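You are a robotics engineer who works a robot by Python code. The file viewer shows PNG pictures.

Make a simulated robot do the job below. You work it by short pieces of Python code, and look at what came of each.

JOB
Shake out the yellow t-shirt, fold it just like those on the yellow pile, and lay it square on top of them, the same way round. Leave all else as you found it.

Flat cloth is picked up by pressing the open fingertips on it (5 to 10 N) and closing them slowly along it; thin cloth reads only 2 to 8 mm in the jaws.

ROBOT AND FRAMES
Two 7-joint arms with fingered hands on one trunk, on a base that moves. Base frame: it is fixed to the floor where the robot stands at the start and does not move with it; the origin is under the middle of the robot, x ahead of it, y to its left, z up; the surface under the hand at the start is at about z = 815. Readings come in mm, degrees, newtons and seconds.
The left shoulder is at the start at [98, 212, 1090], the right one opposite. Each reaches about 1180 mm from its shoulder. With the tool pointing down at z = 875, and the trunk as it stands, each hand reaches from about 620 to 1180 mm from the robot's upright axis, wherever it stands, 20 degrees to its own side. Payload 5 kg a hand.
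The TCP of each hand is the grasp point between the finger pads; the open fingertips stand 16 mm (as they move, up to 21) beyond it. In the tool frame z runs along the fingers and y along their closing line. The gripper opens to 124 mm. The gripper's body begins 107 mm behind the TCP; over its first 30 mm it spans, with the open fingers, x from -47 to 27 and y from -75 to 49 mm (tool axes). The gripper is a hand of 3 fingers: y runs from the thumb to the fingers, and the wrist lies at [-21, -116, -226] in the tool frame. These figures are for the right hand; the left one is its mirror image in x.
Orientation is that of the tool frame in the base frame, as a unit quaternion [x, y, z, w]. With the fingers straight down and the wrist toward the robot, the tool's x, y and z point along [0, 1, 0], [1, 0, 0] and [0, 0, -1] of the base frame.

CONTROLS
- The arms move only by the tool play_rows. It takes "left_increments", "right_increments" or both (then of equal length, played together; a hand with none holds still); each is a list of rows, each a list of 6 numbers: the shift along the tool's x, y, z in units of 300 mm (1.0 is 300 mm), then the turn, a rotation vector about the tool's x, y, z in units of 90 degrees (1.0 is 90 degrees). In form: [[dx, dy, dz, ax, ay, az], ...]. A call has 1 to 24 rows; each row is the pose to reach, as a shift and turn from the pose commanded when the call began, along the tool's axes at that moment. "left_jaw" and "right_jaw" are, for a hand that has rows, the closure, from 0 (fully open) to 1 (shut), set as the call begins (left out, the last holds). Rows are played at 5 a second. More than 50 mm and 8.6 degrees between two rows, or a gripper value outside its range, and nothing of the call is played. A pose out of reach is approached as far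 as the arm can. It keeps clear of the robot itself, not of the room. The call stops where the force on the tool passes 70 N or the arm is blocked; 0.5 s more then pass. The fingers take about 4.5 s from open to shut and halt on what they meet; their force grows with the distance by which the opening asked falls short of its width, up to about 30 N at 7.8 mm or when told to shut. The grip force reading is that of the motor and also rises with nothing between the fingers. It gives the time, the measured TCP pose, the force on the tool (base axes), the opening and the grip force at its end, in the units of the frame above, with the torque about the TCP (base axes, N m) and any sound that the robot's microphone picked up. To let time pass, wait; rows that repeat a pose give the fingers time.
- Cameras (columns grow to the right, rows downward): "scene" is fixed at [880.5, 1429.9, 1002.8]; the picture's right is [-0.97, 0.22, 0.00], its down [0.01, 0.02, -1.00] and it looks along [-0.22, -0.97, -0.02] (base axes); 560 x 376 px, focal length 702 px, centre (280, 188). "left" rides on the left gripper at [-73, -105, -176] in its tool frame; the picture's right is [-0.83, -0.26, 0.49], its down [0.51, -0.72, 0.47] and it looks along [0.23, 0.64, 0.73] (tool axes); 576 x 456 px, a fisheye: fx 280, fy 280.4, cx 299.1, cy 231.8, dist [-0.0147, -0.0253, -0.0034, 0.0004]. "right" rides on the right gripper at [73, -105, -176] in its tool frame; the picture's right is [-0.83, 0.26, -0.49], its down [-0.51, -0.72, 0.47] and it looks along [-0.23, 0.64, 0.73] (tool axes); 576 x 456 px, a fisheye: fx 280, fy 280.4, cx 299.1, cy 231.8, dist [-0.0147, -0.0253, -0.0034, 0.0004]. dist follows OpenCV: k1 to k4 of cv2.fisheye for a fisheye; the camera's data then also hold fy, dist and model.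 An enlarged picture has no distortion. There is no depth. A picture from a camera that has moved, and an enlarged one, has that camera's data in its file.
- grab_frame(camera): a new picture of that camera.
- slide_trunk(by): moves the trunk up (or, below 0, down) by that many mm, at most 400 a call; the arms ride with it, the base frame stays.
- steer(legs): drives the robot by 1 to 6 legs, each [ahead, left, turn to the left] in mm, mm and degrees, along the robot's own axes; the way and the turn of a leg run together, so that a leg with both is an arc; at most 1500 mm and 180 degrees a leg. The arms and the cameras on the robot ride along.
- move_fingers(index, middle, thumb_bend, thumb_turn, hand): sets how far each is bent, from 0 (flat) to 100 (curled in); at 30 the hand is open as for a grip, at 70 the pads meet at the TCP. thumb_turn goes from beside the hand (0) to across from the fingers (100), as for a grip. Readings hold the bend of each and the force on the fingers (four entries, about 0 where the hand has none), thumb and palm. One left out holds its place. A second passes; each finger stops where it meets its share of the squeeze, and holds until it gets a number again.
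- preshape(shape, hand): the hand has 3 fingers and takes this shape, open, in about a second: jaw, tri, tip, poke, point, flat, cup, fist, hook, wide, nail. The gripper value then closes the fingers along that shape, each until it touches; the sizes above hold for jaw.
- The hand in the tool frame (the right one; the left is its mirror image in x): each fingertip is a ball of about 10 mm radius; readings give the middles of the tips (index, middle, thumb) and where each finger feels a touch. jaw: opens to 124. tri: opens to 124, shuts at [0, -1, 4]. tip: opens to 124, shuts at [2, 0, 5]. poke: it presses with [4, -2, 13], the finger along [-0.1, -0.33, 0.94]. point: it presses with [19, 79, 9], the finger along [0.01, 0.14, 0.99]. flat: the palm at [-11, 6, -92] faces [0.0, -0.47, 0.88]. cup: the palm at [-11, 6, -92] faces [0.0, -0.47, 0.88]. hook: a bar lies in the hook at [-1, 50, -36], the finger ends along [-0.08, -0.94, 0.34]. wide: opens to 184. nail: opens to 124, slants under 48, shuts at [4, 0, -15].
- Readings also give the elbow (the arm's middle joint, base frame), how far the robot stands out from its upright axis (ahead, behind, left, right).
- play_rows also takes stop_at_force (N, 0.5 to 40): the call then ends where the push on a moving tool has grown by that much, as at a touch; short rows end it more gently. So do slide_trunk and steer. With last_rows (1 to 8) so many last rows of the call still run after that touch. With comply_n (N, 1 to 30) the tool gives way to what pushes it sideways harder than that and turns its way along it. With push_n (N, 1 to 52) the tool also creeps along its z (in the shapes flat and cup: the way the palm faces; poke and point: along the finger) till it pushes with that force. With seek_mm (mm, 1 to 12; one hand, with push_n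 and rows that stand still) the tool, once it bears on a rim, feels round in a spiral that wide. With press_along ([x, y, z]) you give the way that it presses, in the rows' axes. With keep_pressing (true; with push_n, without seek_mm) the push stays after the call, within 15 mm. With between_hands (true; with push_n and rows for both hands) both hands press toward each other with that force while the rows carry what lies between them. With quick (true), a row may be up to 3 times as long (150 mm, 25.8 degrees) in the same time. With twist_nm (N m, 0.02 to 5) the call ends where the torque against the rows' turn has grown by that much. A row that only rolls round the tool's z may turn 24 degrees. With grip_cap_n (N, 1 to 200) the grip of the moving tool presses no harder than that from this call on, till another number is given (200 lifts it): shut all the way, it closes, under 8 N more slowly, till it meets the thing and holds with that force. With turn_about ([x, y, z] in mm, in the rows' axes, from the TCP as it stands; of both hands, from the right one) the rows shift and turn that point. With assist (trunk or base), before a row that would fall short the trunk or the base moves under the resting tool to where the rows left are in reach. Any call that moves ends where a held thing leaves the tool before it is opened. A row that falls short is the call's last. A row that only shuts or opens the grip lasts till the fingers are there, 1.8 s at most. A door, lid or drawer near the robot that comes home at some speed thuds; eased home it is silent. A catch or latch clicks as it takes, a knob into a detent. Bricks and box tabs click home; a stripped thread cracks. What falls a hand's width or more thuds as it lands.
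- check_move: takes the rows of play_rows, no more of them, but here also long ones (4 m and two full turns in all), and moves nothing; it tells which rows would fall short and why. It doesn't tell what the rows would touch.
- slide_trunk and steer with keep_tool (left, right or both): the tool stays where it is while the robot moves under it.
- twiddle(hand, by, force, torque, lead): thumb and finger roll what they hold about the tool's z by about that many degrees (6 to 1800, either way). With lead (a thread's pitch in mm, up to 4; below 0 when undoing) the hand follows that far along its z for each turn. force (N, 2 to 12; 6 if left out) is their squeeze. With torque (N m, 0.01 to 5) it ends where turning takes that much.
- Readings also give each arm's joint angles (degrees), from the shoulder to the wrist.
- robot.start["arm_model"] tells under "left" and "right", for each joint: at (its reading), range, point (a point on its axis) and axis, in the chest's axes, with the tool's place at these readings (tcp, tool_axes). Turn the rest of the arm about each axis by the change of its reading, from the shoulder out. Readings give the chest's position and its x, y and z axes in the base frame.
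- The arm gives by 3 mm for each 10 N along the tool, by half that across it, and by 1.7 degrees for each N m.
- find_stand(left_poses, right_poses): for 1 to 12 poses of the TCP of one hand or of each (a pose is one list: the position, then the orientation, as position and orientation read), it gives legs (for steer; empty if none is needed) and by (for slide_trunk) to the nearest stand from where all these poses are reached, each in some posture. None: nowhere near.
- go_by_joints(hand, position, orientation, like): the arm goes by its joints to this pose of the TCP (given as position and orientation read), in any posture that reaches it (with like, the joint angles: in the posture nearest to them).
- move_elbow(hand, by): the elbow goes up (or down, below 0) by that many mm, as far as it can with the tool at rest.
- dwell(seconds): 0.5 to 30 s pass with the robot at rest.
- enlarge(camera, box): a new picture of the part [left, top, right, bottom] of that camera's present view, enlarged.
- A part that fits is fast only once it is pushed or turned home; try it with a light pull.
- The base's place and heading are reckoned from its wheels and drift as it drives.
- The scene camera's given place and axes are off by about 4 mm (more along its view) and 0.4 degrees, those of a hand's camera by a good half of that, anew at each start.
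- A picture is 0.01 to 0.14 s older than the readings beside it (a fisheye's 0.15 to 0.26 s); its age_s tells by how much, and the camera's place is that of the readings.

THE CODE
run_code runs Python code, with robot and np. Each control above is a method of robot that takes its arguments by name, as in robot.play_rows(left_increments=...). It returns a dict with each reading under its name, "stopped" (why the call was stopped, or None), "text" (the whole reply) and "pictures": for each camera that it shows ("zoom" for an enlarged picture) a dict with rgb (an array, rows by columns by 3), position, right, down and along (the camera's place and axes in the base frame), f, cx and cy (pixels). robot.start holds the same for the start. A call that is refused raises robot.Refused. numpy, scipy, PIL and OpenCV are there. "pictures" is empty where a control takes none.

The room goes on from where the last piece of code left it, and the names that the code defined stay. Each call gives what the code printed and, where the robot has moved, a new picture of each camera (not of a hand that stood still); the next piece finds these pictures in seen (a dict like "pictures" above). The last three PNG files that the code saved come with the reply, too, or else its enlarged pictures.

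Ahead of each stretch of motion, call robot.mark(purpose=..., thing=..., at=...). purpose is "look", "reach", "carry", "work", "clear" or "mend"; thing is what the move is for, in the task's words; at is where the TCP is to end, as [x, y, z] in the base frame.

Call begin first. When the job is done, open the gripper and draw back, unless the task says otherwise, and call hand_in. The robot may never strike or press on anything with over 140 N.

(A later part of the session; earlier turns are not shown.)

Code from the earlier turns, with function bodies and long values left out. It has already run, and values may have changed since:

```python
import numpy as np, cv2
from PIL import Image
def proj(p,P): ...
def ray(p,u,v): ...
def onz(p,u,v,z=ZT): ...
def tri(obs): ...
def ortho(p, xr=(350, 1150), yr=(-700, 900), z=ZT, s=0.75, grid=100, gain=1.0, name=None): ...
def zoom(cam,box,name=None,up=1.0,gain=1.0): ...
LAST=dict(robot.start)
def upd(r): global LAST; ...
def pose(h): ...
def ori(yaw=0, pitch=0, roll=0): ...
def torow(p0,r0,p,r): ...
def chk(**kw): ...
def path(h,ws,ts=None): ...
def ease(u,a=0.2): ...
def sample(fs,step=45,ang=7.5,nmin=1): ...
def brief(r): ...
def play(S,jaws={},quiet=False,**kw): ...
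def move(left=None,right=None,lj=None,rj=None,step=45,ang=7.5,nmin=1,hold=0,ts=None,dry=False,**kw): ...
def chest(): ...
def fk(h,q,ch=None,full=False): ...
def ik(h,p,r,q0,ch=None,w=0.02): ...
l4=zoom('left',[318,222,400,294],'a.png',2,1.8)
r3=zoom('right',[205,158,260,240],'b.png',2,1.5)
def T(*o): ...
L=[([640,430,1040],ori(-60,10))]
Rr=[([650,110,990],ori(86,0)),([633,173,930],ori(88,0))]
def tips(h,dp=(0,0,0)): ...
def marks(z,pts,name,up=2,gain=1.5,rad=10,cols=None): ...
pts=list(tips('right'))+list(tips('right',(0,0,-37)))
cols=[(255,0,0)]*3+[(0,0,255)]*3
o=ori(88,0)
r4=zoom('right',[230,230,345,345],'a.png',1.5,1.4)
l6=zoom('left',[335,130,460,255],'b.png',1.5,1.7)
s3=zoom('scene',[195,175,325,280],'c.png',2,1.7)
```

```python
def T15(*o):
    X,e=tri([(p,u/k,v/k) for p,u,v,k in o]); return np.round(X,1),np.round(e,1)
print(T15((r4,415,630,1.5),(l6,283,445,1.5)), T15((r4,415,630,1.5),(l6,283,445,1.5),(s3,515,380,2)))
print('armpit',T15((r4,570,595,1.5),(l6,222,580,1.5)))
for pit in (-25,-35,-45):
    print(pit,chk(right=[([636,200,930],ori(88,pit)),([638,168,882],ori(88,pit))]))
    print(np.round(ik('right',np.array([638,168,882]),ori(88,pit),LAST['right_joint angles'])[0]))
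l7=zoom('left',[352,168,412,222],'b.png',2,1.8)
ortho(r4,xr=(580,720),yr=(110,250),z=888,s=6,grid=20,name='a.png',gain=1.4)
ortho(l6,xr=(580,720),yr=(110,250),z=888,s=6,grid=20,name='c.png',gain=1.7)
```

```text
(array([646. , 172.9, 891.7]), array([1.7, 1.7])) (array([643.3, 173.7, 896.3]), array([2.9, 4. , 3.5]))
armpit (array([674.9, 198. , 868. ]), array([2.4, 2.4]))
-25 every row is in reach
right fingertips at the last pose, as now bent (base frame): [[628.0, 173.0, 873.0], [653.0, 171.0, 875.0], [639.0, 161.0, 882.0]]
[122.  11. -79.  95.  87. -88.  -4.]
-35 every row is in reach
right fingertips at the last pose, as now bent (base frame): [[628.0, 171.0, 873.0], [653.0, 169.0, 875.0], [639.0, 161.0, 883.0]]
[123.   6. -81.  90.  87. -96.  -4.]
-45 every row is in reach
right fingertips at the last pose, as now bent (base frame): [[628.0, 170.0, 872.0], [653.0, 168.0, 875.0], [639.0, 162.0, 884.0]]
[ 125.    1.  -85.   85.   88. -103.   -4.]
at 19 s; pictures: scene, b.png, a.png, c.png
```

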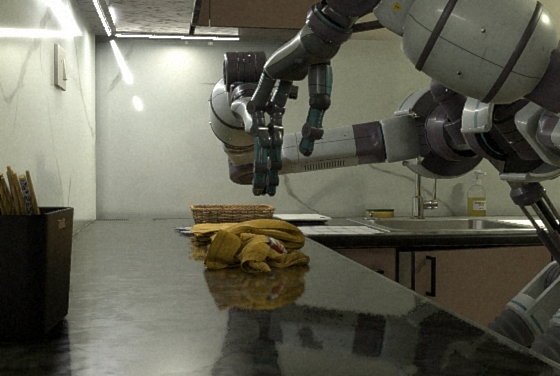

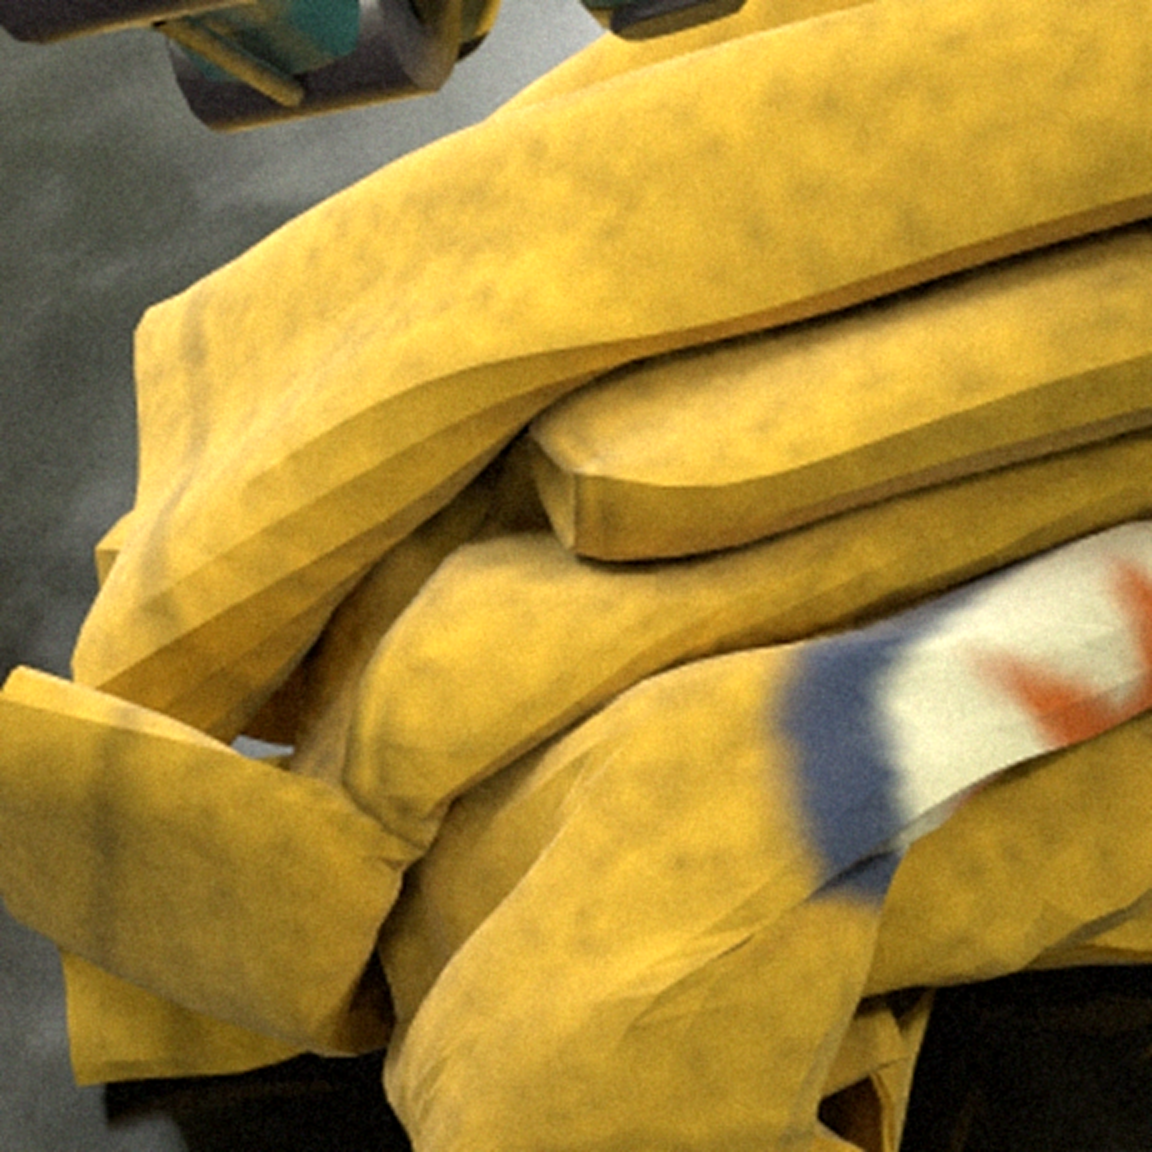

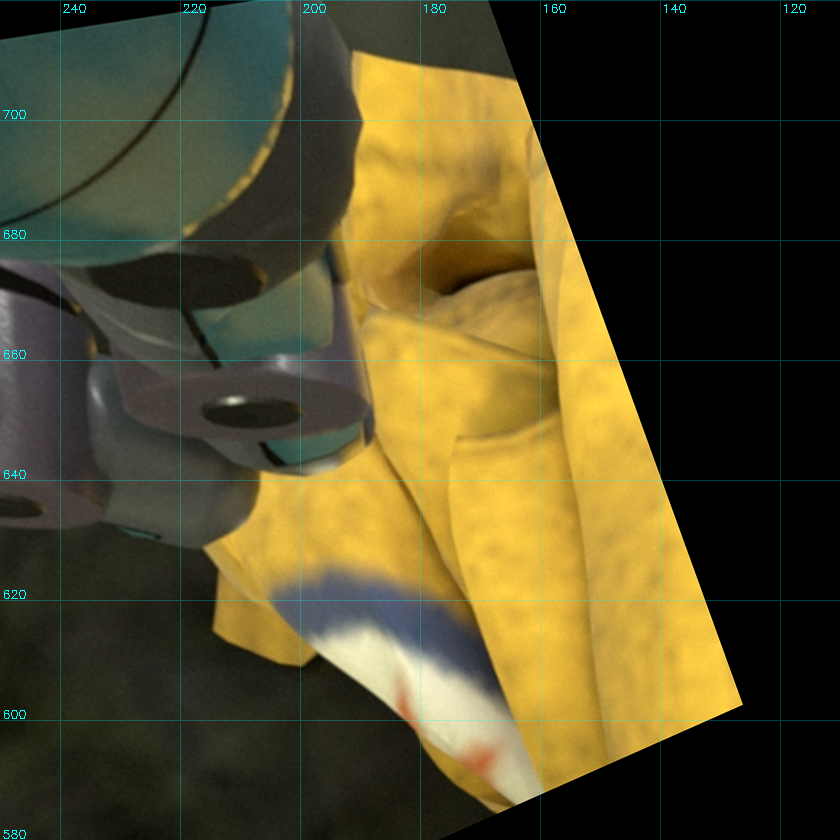

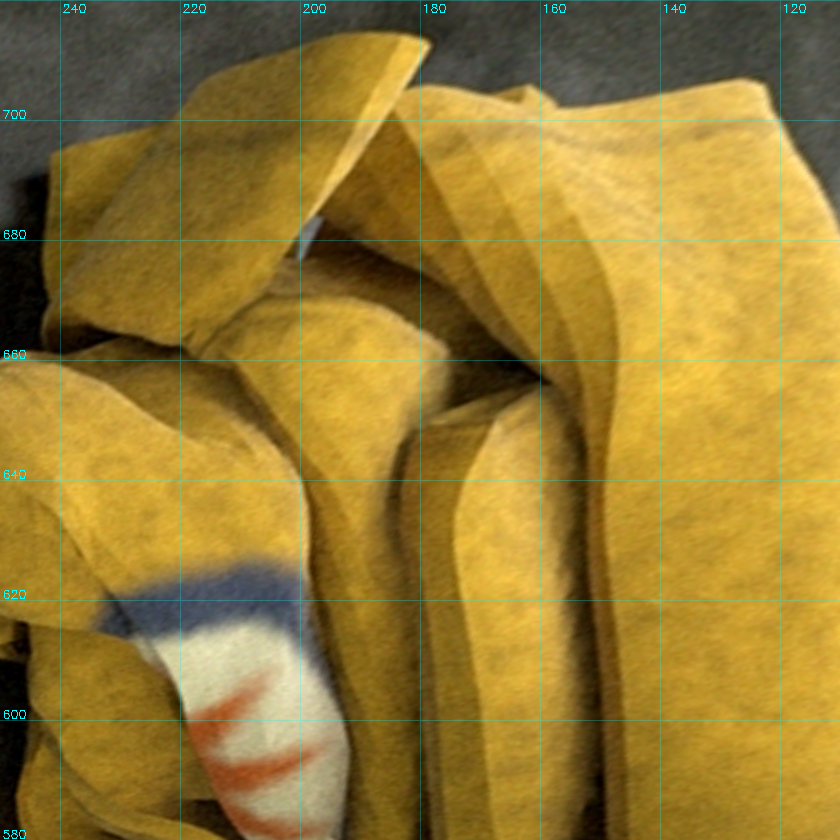

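```python
print('wall bottom',T((l4,243,838),(r3,850,900)),T((l4,165,655),(r3,850,900)),T((l4,370,985),(l7,78,1083)),T((l4,272,848),(l7,0,900)))
print('tip',T((l4,285,598),(l7,20,668)))
robot.mark(purpose='mend',thing='yellow t-shirt (sleeve)',at=[697,196,870])
o=ori(72,0)
r=move(right=[([685,192,950],ori(76,0)),([697,195,922],o)],rj=0.78,step=25)
r4=zoom('right',[230,230,345,345]); l6=zoom('left',[325,160,400,240]); s3=zoom('scene',[190,200,280,275])
pts=list(tips('right'))+list(tips('right',(0,0,-35)))
marks(r4,pts,'a.png',1.5,cols=cols);marks(l6,pts,'b.png',1.5,cols=cols,gain=1.8);marks(s3,pts,'c.png',cols=cols,gain=1.8)
```

```text
wall bottom (array([739.3, 151.8, 806.4]), array([1., 1.])) (array([733.1, 138.1, 826. ]), array([0.4, 0.4])) (array([730.6, 187.4, 827.4]), array([0.8, 0.8])) (array([727.1, 185. , 858.8]), array([0.5, 0.5]))
tip (array([709. , 183.4, 892.9]), array([0.4, 0.4]))
t 20.4 stopped None
 left p[640.2, 429.3, 1040.8] F[-0.1, 0.2, 0.2] gap 49.0 grip 0.0 ff[0.0, 0.1, 0.0, 0.0, 0.0, 0.0] j[83, 78, -21, 104, 116, -79, -35] el[202, 677, 1039]
 right p[697.0, 195.5, 922.1] F[-0.4, 0.1, -0.2] gap 26.5 grip 0.1 ff[0.0, 0.0, 0.1, 0.1, 0.1, 0.0] j[115, 18, -69, 99, 78, -72, 5] el[558, -324, 1011] 
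 [-3.2, -0.5, 0.2] [81.9, -0.1, 1101.9] ["right joints allow a turn about the tool's z of: [170.0, -170.0]"]
at 20 s; pictures: scene, right, a.png, b.png, c.png
```

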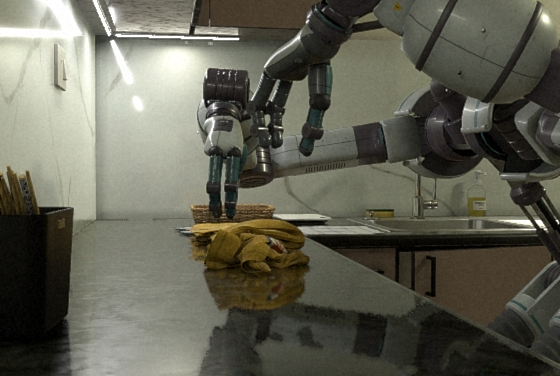

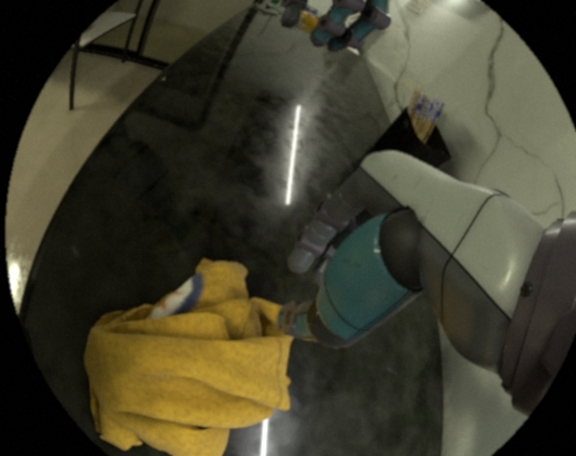

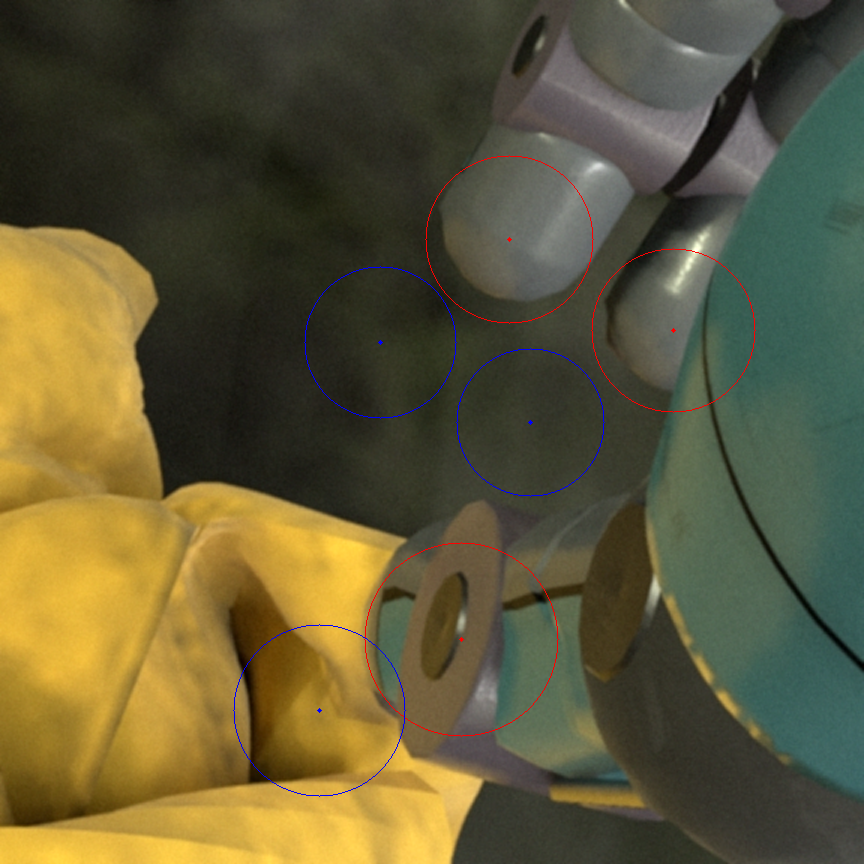

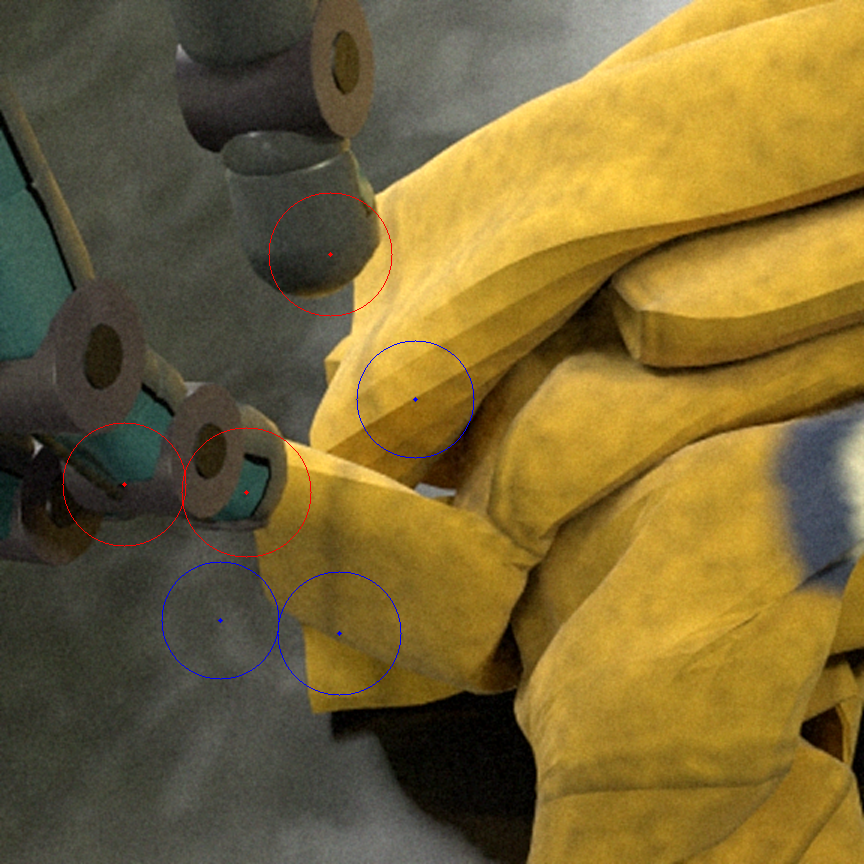

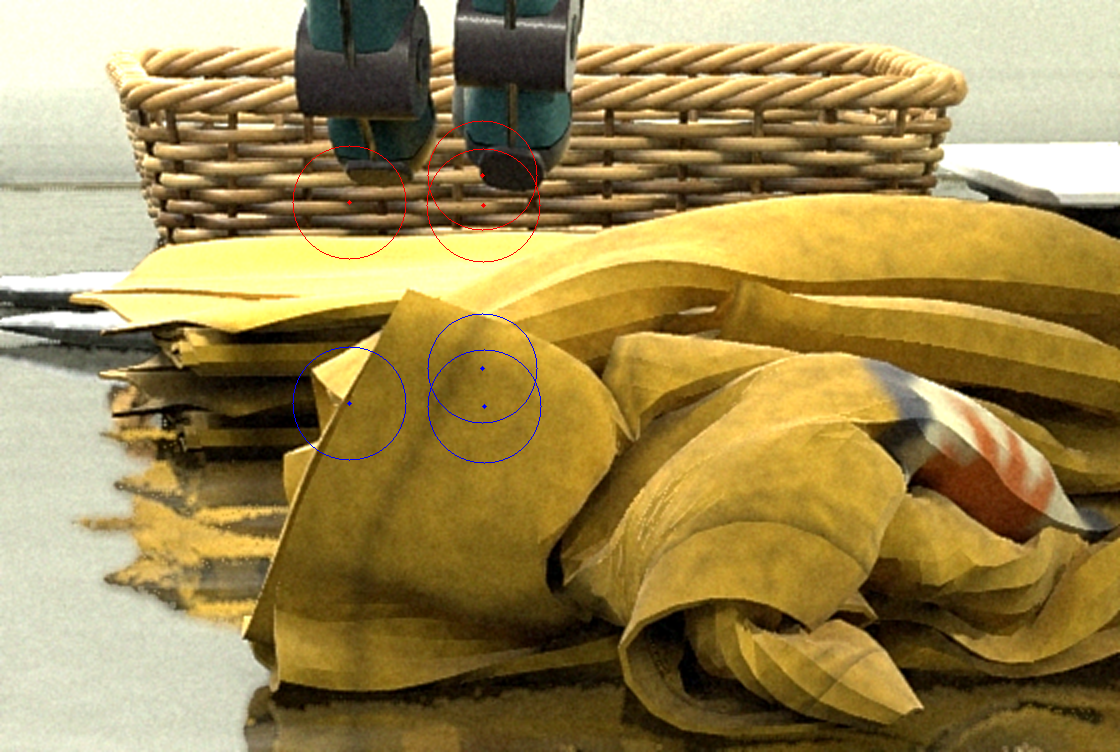

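```python
move(right=[([701,198,890],o),([701,200,864],o)],step=18,quiet=True)
l6=zoom('left',[325,160,400,240],'a.png',1.3,1.8)
r=move(right=[([701,198,864],o)],rj=1.0,nmin=3,hold=3)
print(LAST['right_fingertips'])
robot.mark(purpose='work',thing='yellow t-shirt (lift to shake out)',at=[690,200,960])
r=move(right=[([690,202,960],o)],step=25)
l6=zoom('left',[315,130,460,255],'b.png',1.5,1.7); s3=zoom('scene',[185,165,325,280],'c.png',2,1.7)
```

```text
t 23.6 stopped None
 left p[640.4, 429.3, 1040.8] F[0.0, 0.0, 0.2] gap 49.0 grip 0.0 ff[0.0, 0.1, 0.1, 0.0, 0.0, 0.1] j[83, 78, -21, 104, 116, -79, -35] el[202, 677, 1039]
 right p[701.1, 198.3, 864.6] F[-0.5, 0.0, -0.2] gap 0.0 grip 26.8 ff[0.1, 0.0, 0.1, 0.0, 0.0, 0.1] j[111, 18, -72, 98, 74, -68, 5] el[551, -327, 981] 
 [-3.2, -0.5, 0.2] [82.1, -0.1, 1101.7] ["right joints allow a turn about the tool's z of: [170.0, -170.0]"]
[[7.8, 6.3, 5.5], [-17.4, 3.8, 4.9], [-0.7, -12.3, 5.0]]
t 25.3 stopped None
 left p[640.5, 429.2, 1040.6] F[0.2, 0.2, -0.1] gap 49.0 grip 0.0 ff[0.0, 0.0, 0.1, 0.0, 0.0, 0.0] j[83, 78, -21, 104, 116, -79, -35] el[202, 677, 1039]
 right p[689.6, 202.0, 959.6] F[-0.3, -0.1, -0.2] gap 0.0 grip 29.9 ff[0.1, 0.0, 0.0, 0.1, 0.1, 0.0] j[117, 16, -68, 99, 80, -74, 7] el[563, -316, 1033] 
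 [-3.2, -0.5, 0.2] [82.2, -0.1, 1101.8] ["right joints allow a turn about the tool's z of: [190.0, -160.0]"]
at 26 s; pictures: scene, right, a.png, b.png, c.png
```

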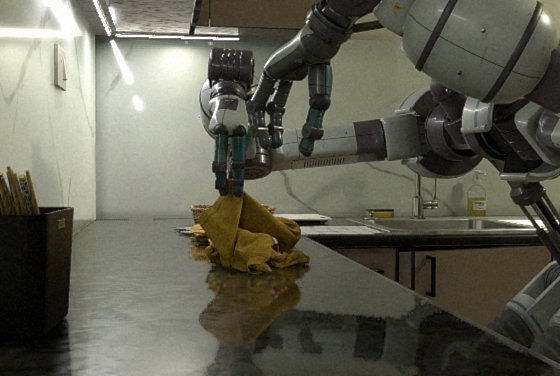

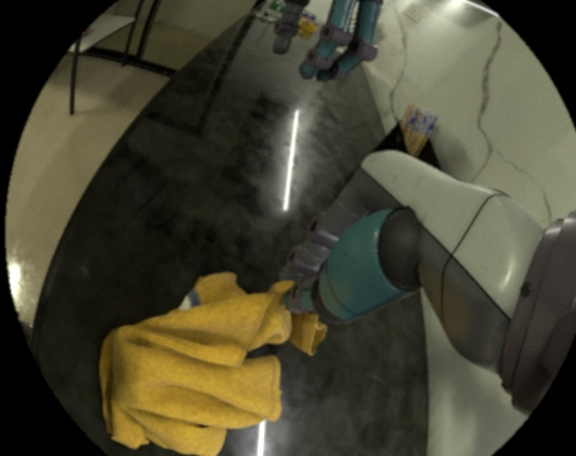

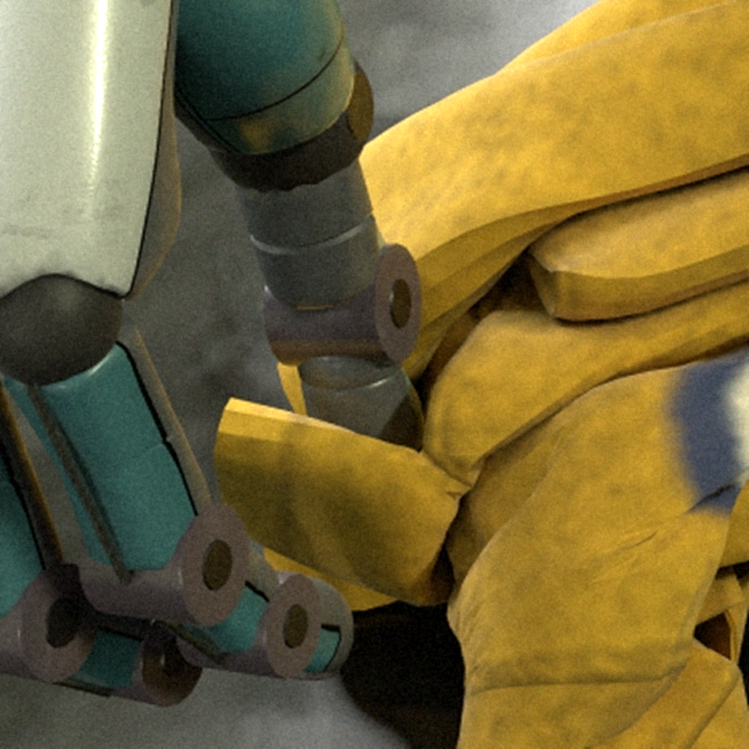

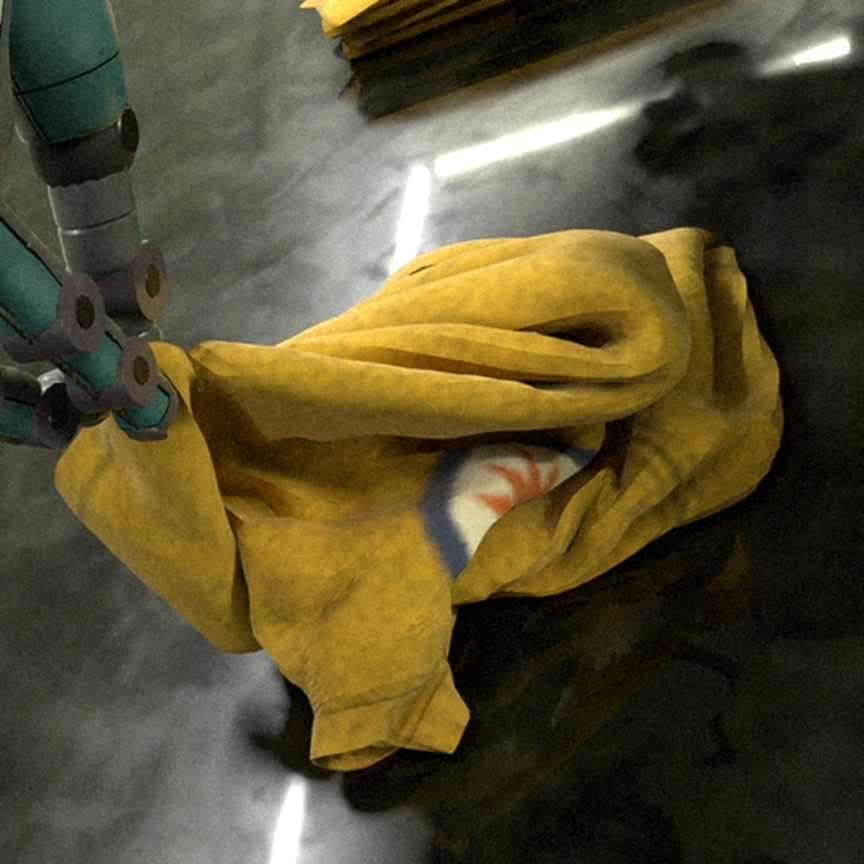

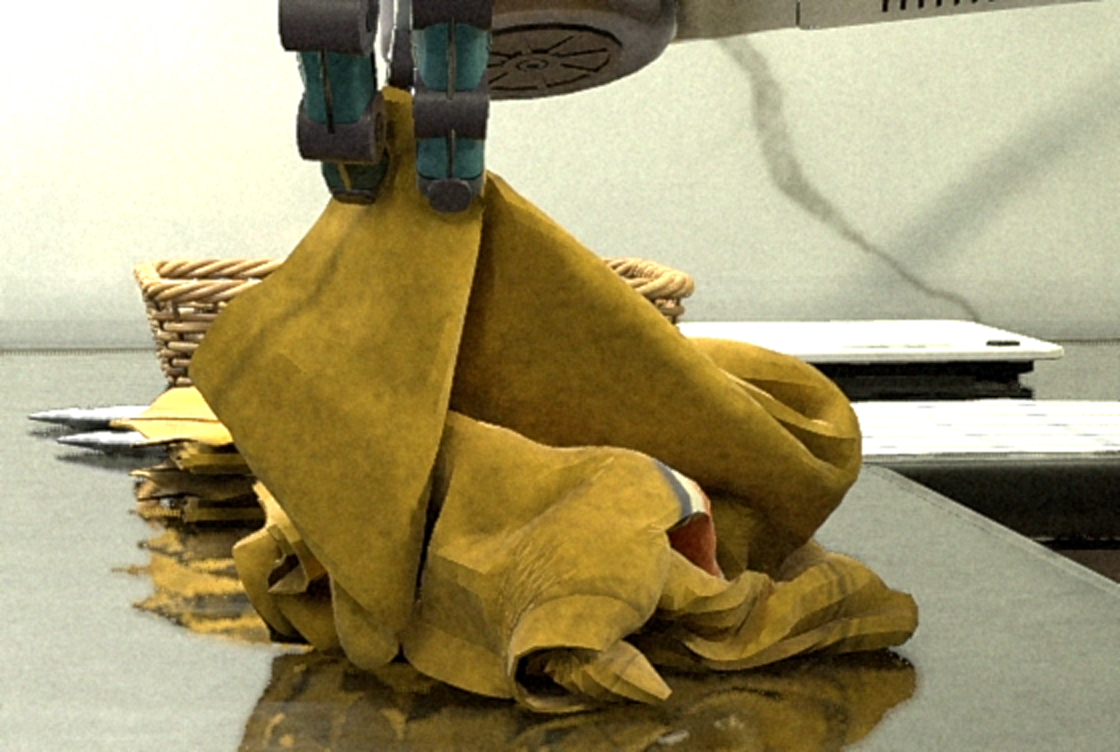

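```python
Rr=[([660,190,1130],ori(70,20)),([610,150,1370],ori(65,50))]
move(right=Rr,dry=True)
q,e=ik('right',np.array(Rr[-1][0]),Rr[-1][1],LAST['right_joint angles']);print(np.round(q),np.round(fk('right',q,full=True)[2]))
r=move(right=Rr,step=40,hold=3)
```

```text
12 rows: every row is in reach
right fingertips at the last pose, as now bent (base frame): [[604.0, 163.0, 1371.0], [627.0, 150.0, 1371.0], [609.0, 150.0, 1362.0]]
[124.  24. -39. 115.  71. -57.  29.] [[  98. -128. 1090.]
 [  98. -212. 1090.]
 [ 229. -270. 1086.]
 [ 545. -386. 1104.]
 [ 562. -292. 1214.]
 [ 525.  -83. 1426.]
 [ 548.  -33. 1423.]]
t 30.2 stopped None
 left p[640.5, 429.2, 1040.7] F[0.0, 0.3, 0.0] gap 49.0 grip 0.1 ff[0.1, 0.0, 0.0, 0.0, 0.0, 0.1] j[83, 78, -21, 104, 116, -79, -35] el[202, 677, 1039]
 right p[609.7, 151.8, 1370.9] F[-0.2, 0.1, -0.8] gap 0.0 grip 29.8 ff[0.0, 0.0, 0.0, 0.0, 0.0, 0.0] j[125, 24, -40, 114, 72, -56, 29] el[544, -389, 1109] 
 [-3.2, -0.5, 0.2] [82.2, -0.1, 1101.9] ["right joints allow a turn about the tool's z of: [150.0, -190.0]"]
at 30 s; pictures: scene, right
```

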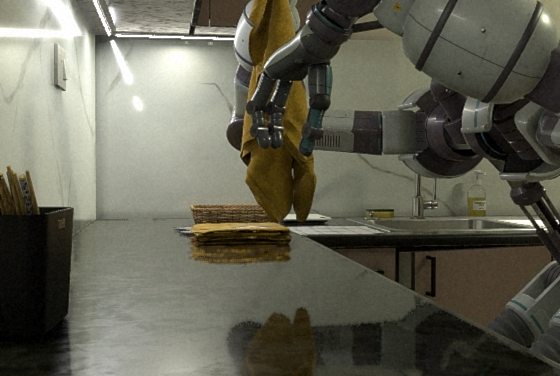

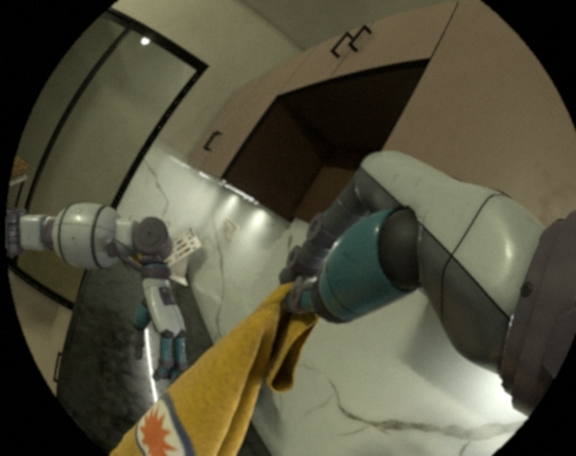

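```python
def grab(c): return robot.grab_frame(camera=c)['pictures'][c]
pl=grab('left'); Image.fromarray(np.clip(pl['rgb']*1.4,0,255).astype(np.uint8)).resize((1152,912),Image.LANCZOS).save('a.png')
s3=zoom('scene',[215,130,345,230],'b.png',2,1.9)
s4=zoom('scene',[160,0,400,235],'c.png',2,1.7)
ps=grab('scene')
for n,(u,v) in dict(pile=(200,245)).items(): pass
pile_side=zoom('scene',[185,215,300,255])
```

```text
at 37 s; pictures: a.png, b.png, c.png
```

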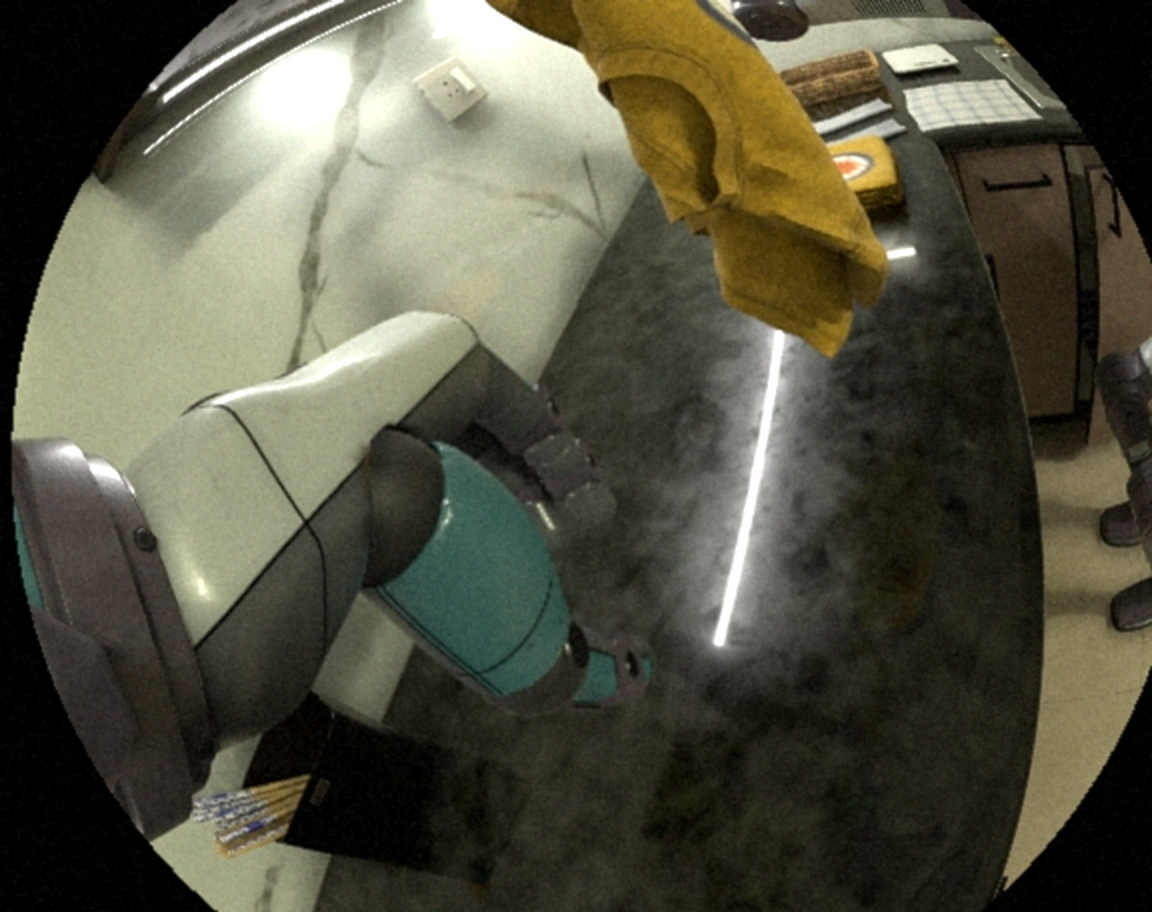

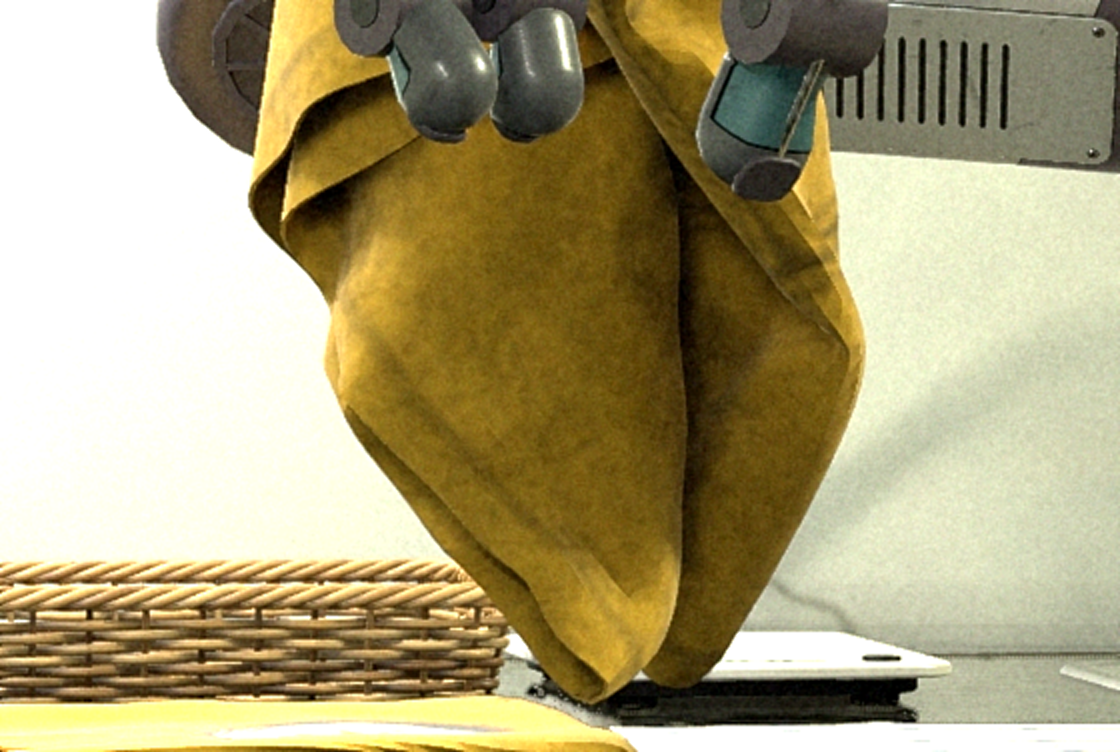

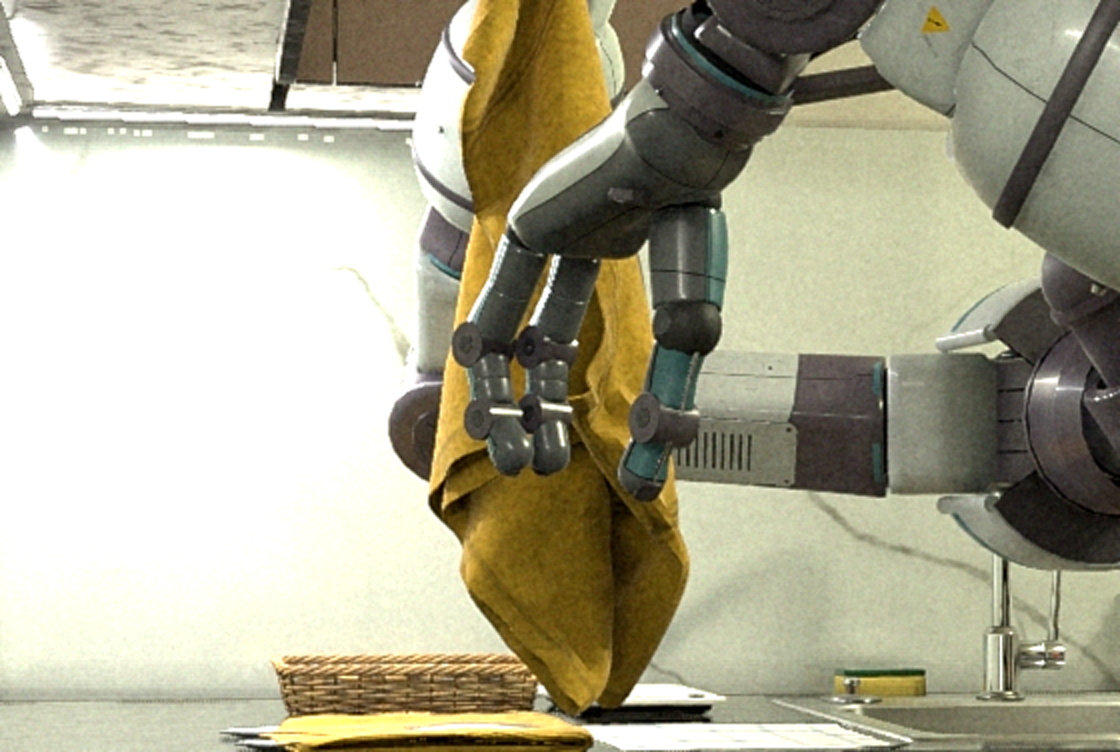

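```python
l6=zoom('left',[330,75,455,190],'a.png',2,2.0)
s3=zoom('scene',[215,130,345,230],'b.png',2,1.9)
l7=zoom('left',[280,0,455,190],'c.png',2,1.8)
```

```text
at 43 s; pictures: a.png, b.png, c.png
```

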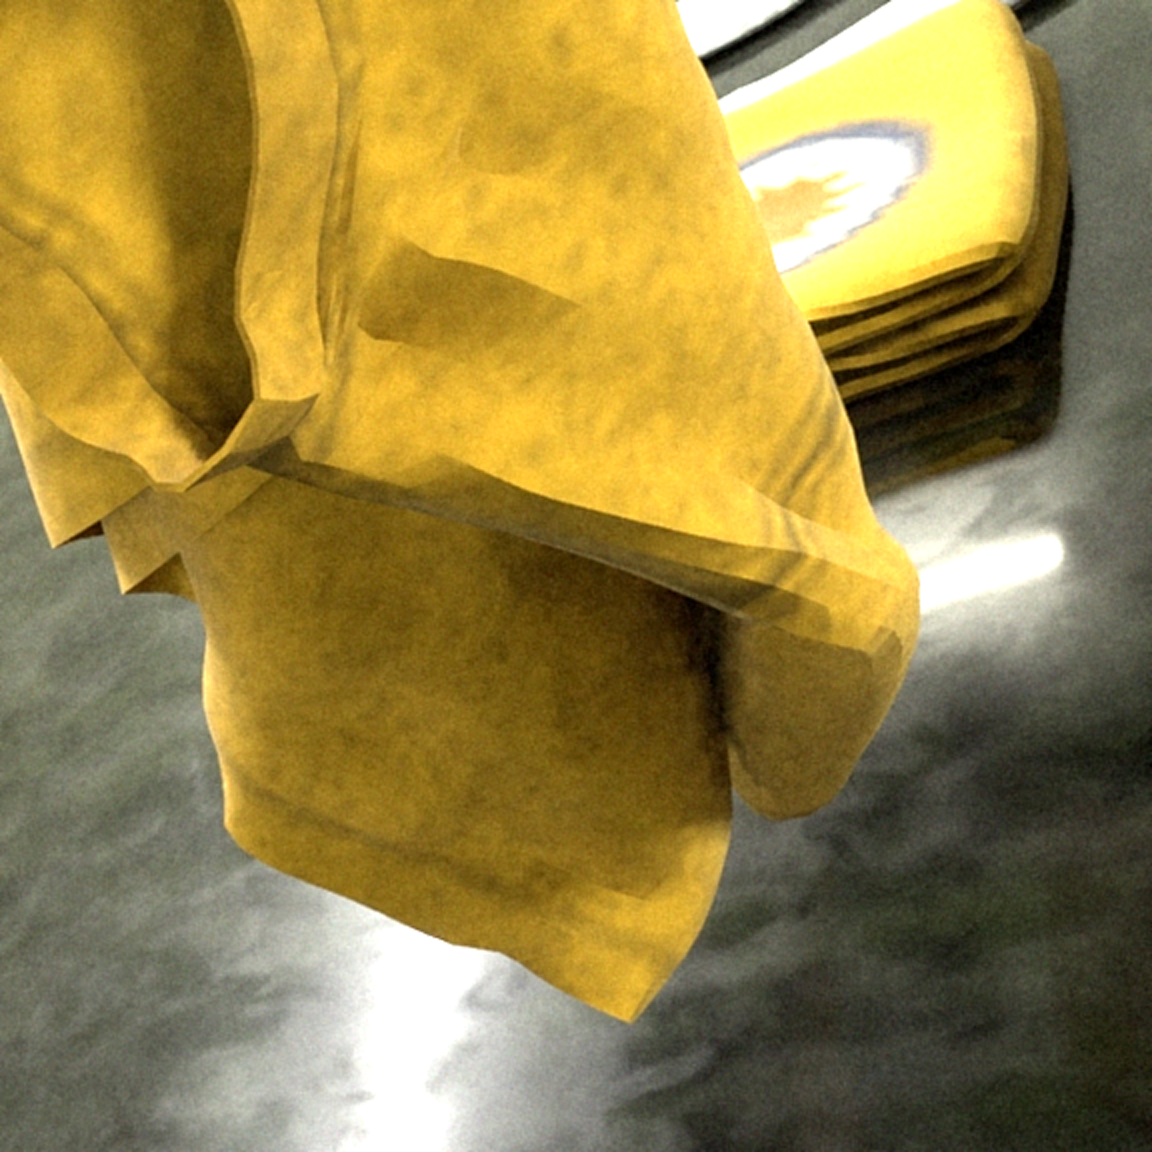

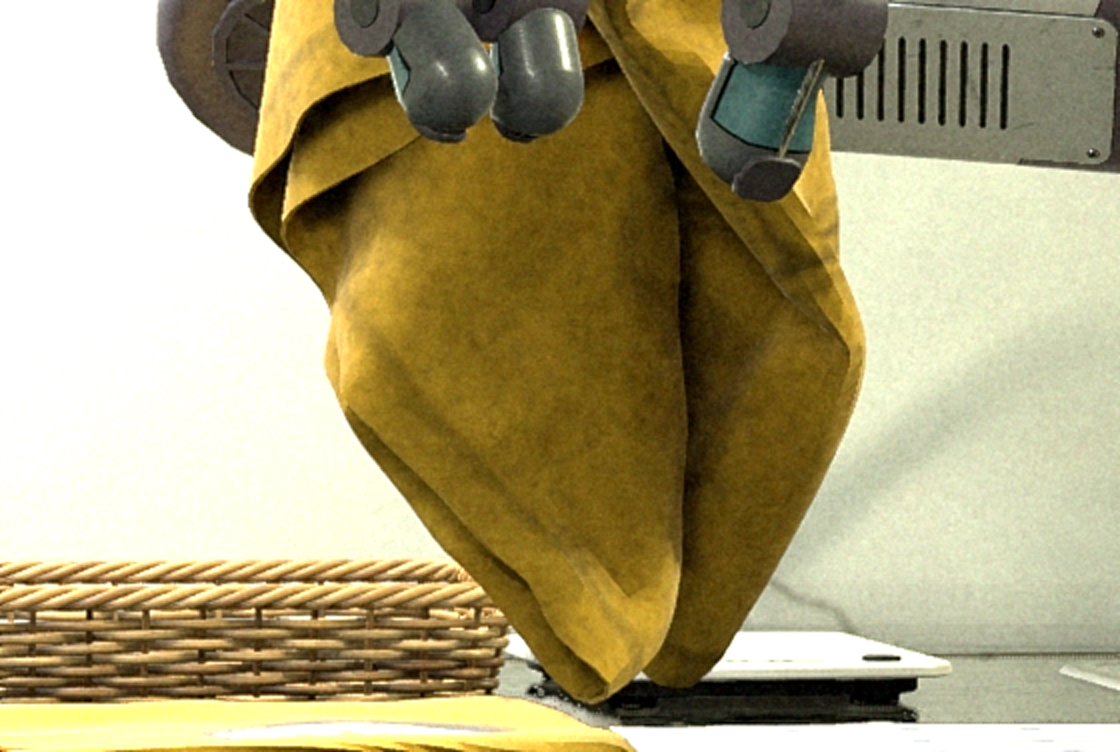

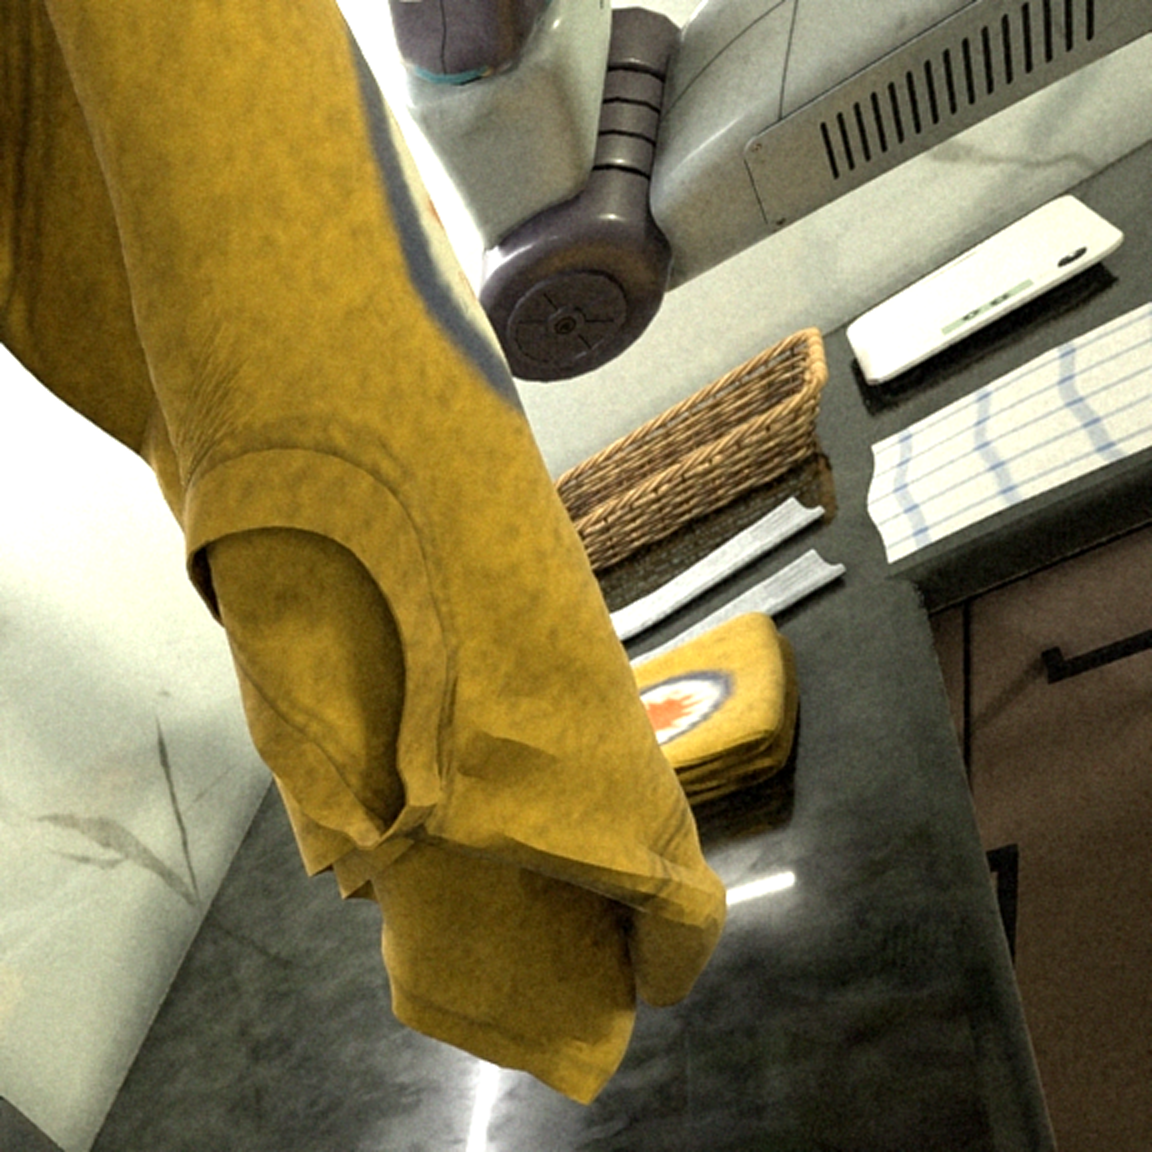

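```python
def S(z):
    z=dict(z); z['cx']+=0.005*z['f']; z['cy']-=0.009*z['f']; return z
C=T((l6,632,1020),(S(s3),603,700));H=T((l6,228,828),(S(s3),345,405));H2=T((l6,500,953),(S(s3),527,585));E=T((l6,730,820),(S(s3),682,580));SL=T((l6,790,818),(S(s3),680,686))
print(C,H,H2,E,SL,sep='\n')
n=np.cross(H[0]-C[0],E[0]-C[0]);print(n/np.linalg.norm(n))
print(T((l6,880,660),(S(s3),848,360)),T((l6,52,547),(S(s3),250,205)))
for yaw,pit in [(-60,45),(-90,45),(-75,60),(-30,45),(0,45),(-90,60),(0,0),(-45,0),(-90,0)]:
    q,e=ik('left',np.array([595,160,915]),ori(yaw,pit),LAST['left_joint angles']);print(yaw,pit,np.round(q),round(e,1),np.round(fk('left',q,full=True)[2][[3,5]]).tolist())
```

```text
(array([587.8, 172.3, 895.6]), array([0.9, 0.9]))
(array([651.8, 165.5, 969.4]), array([2.4, 2.4]))
(array([607.5, 174.1, 924.5]), array([1.1, 1.1]))
(array([562.1, 149. , 923.4]), array([0.9, 0.9]))
(array([554.9, 116.2, 894.3]), array([1.4, 1.4]))
[ 0.35459225 -0.85163768 -0.38597616]
(array([529.1, 189.1, 978.4]), array([0.5, 0.5])) (array([ 671.6,  128. , 1022.6]), array([7.3, 7.3]))
-60 45 [ 40.  59.  -3. 132. 103. -35. -34.] 0.0 [[152.0, 622.0, 847.0], [493.0, 380.0, 992.0]]
-90 45 [ 59.  52. -15. 114. 130. -66. -59.] 0.0 [[248.0, 584.0, 827.0], [616.0, 401.0, 992.0]]
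-75 60 [ 41.  42.   1. 121. 127. -54. -61.] 0.0 [[167.0, 535.0, 742.0], [550.0, 410.0, 927.0]]
-30 45 [109.  83. -91. 144. 164.  29. -85.] 23.7 [[187.0, 682.0, 1062.0], [421.0, 314.0, 985.0]]
0 45 [ 39.   7. -10. 144. -11. -64.  13.] 79.2 [[157.0, 260.0, 617.0], [425.0, 169.0, 958.0]]
-90 60 [ 51.  43.  -6. 111. 136. -68. -65.] 0.0 [[225.0, 533.0, 758.0], [616.0, 413.0, 927.0]]
0 0 [  86.   45.  -36.  140.   49. -113.   61.] 0.0 [[390.0, 534.0, 887.0], [479.0, 181.0, 1140.0]]
-45 0 [ 86.  56. -35. 133.  75. -84.  18.] 0.0 [[336.0, 596.0, 929.0], [528.0, 257.0, 1140.0]]
-90 0 [ 91.  53. -39. 120. 102. -86. -30.] 0.0 [[366.0, 580.0, 938.0], [616.0, 276.0, 1140.0]]
at 43 s; pictures: none, as the robot has not moved
```

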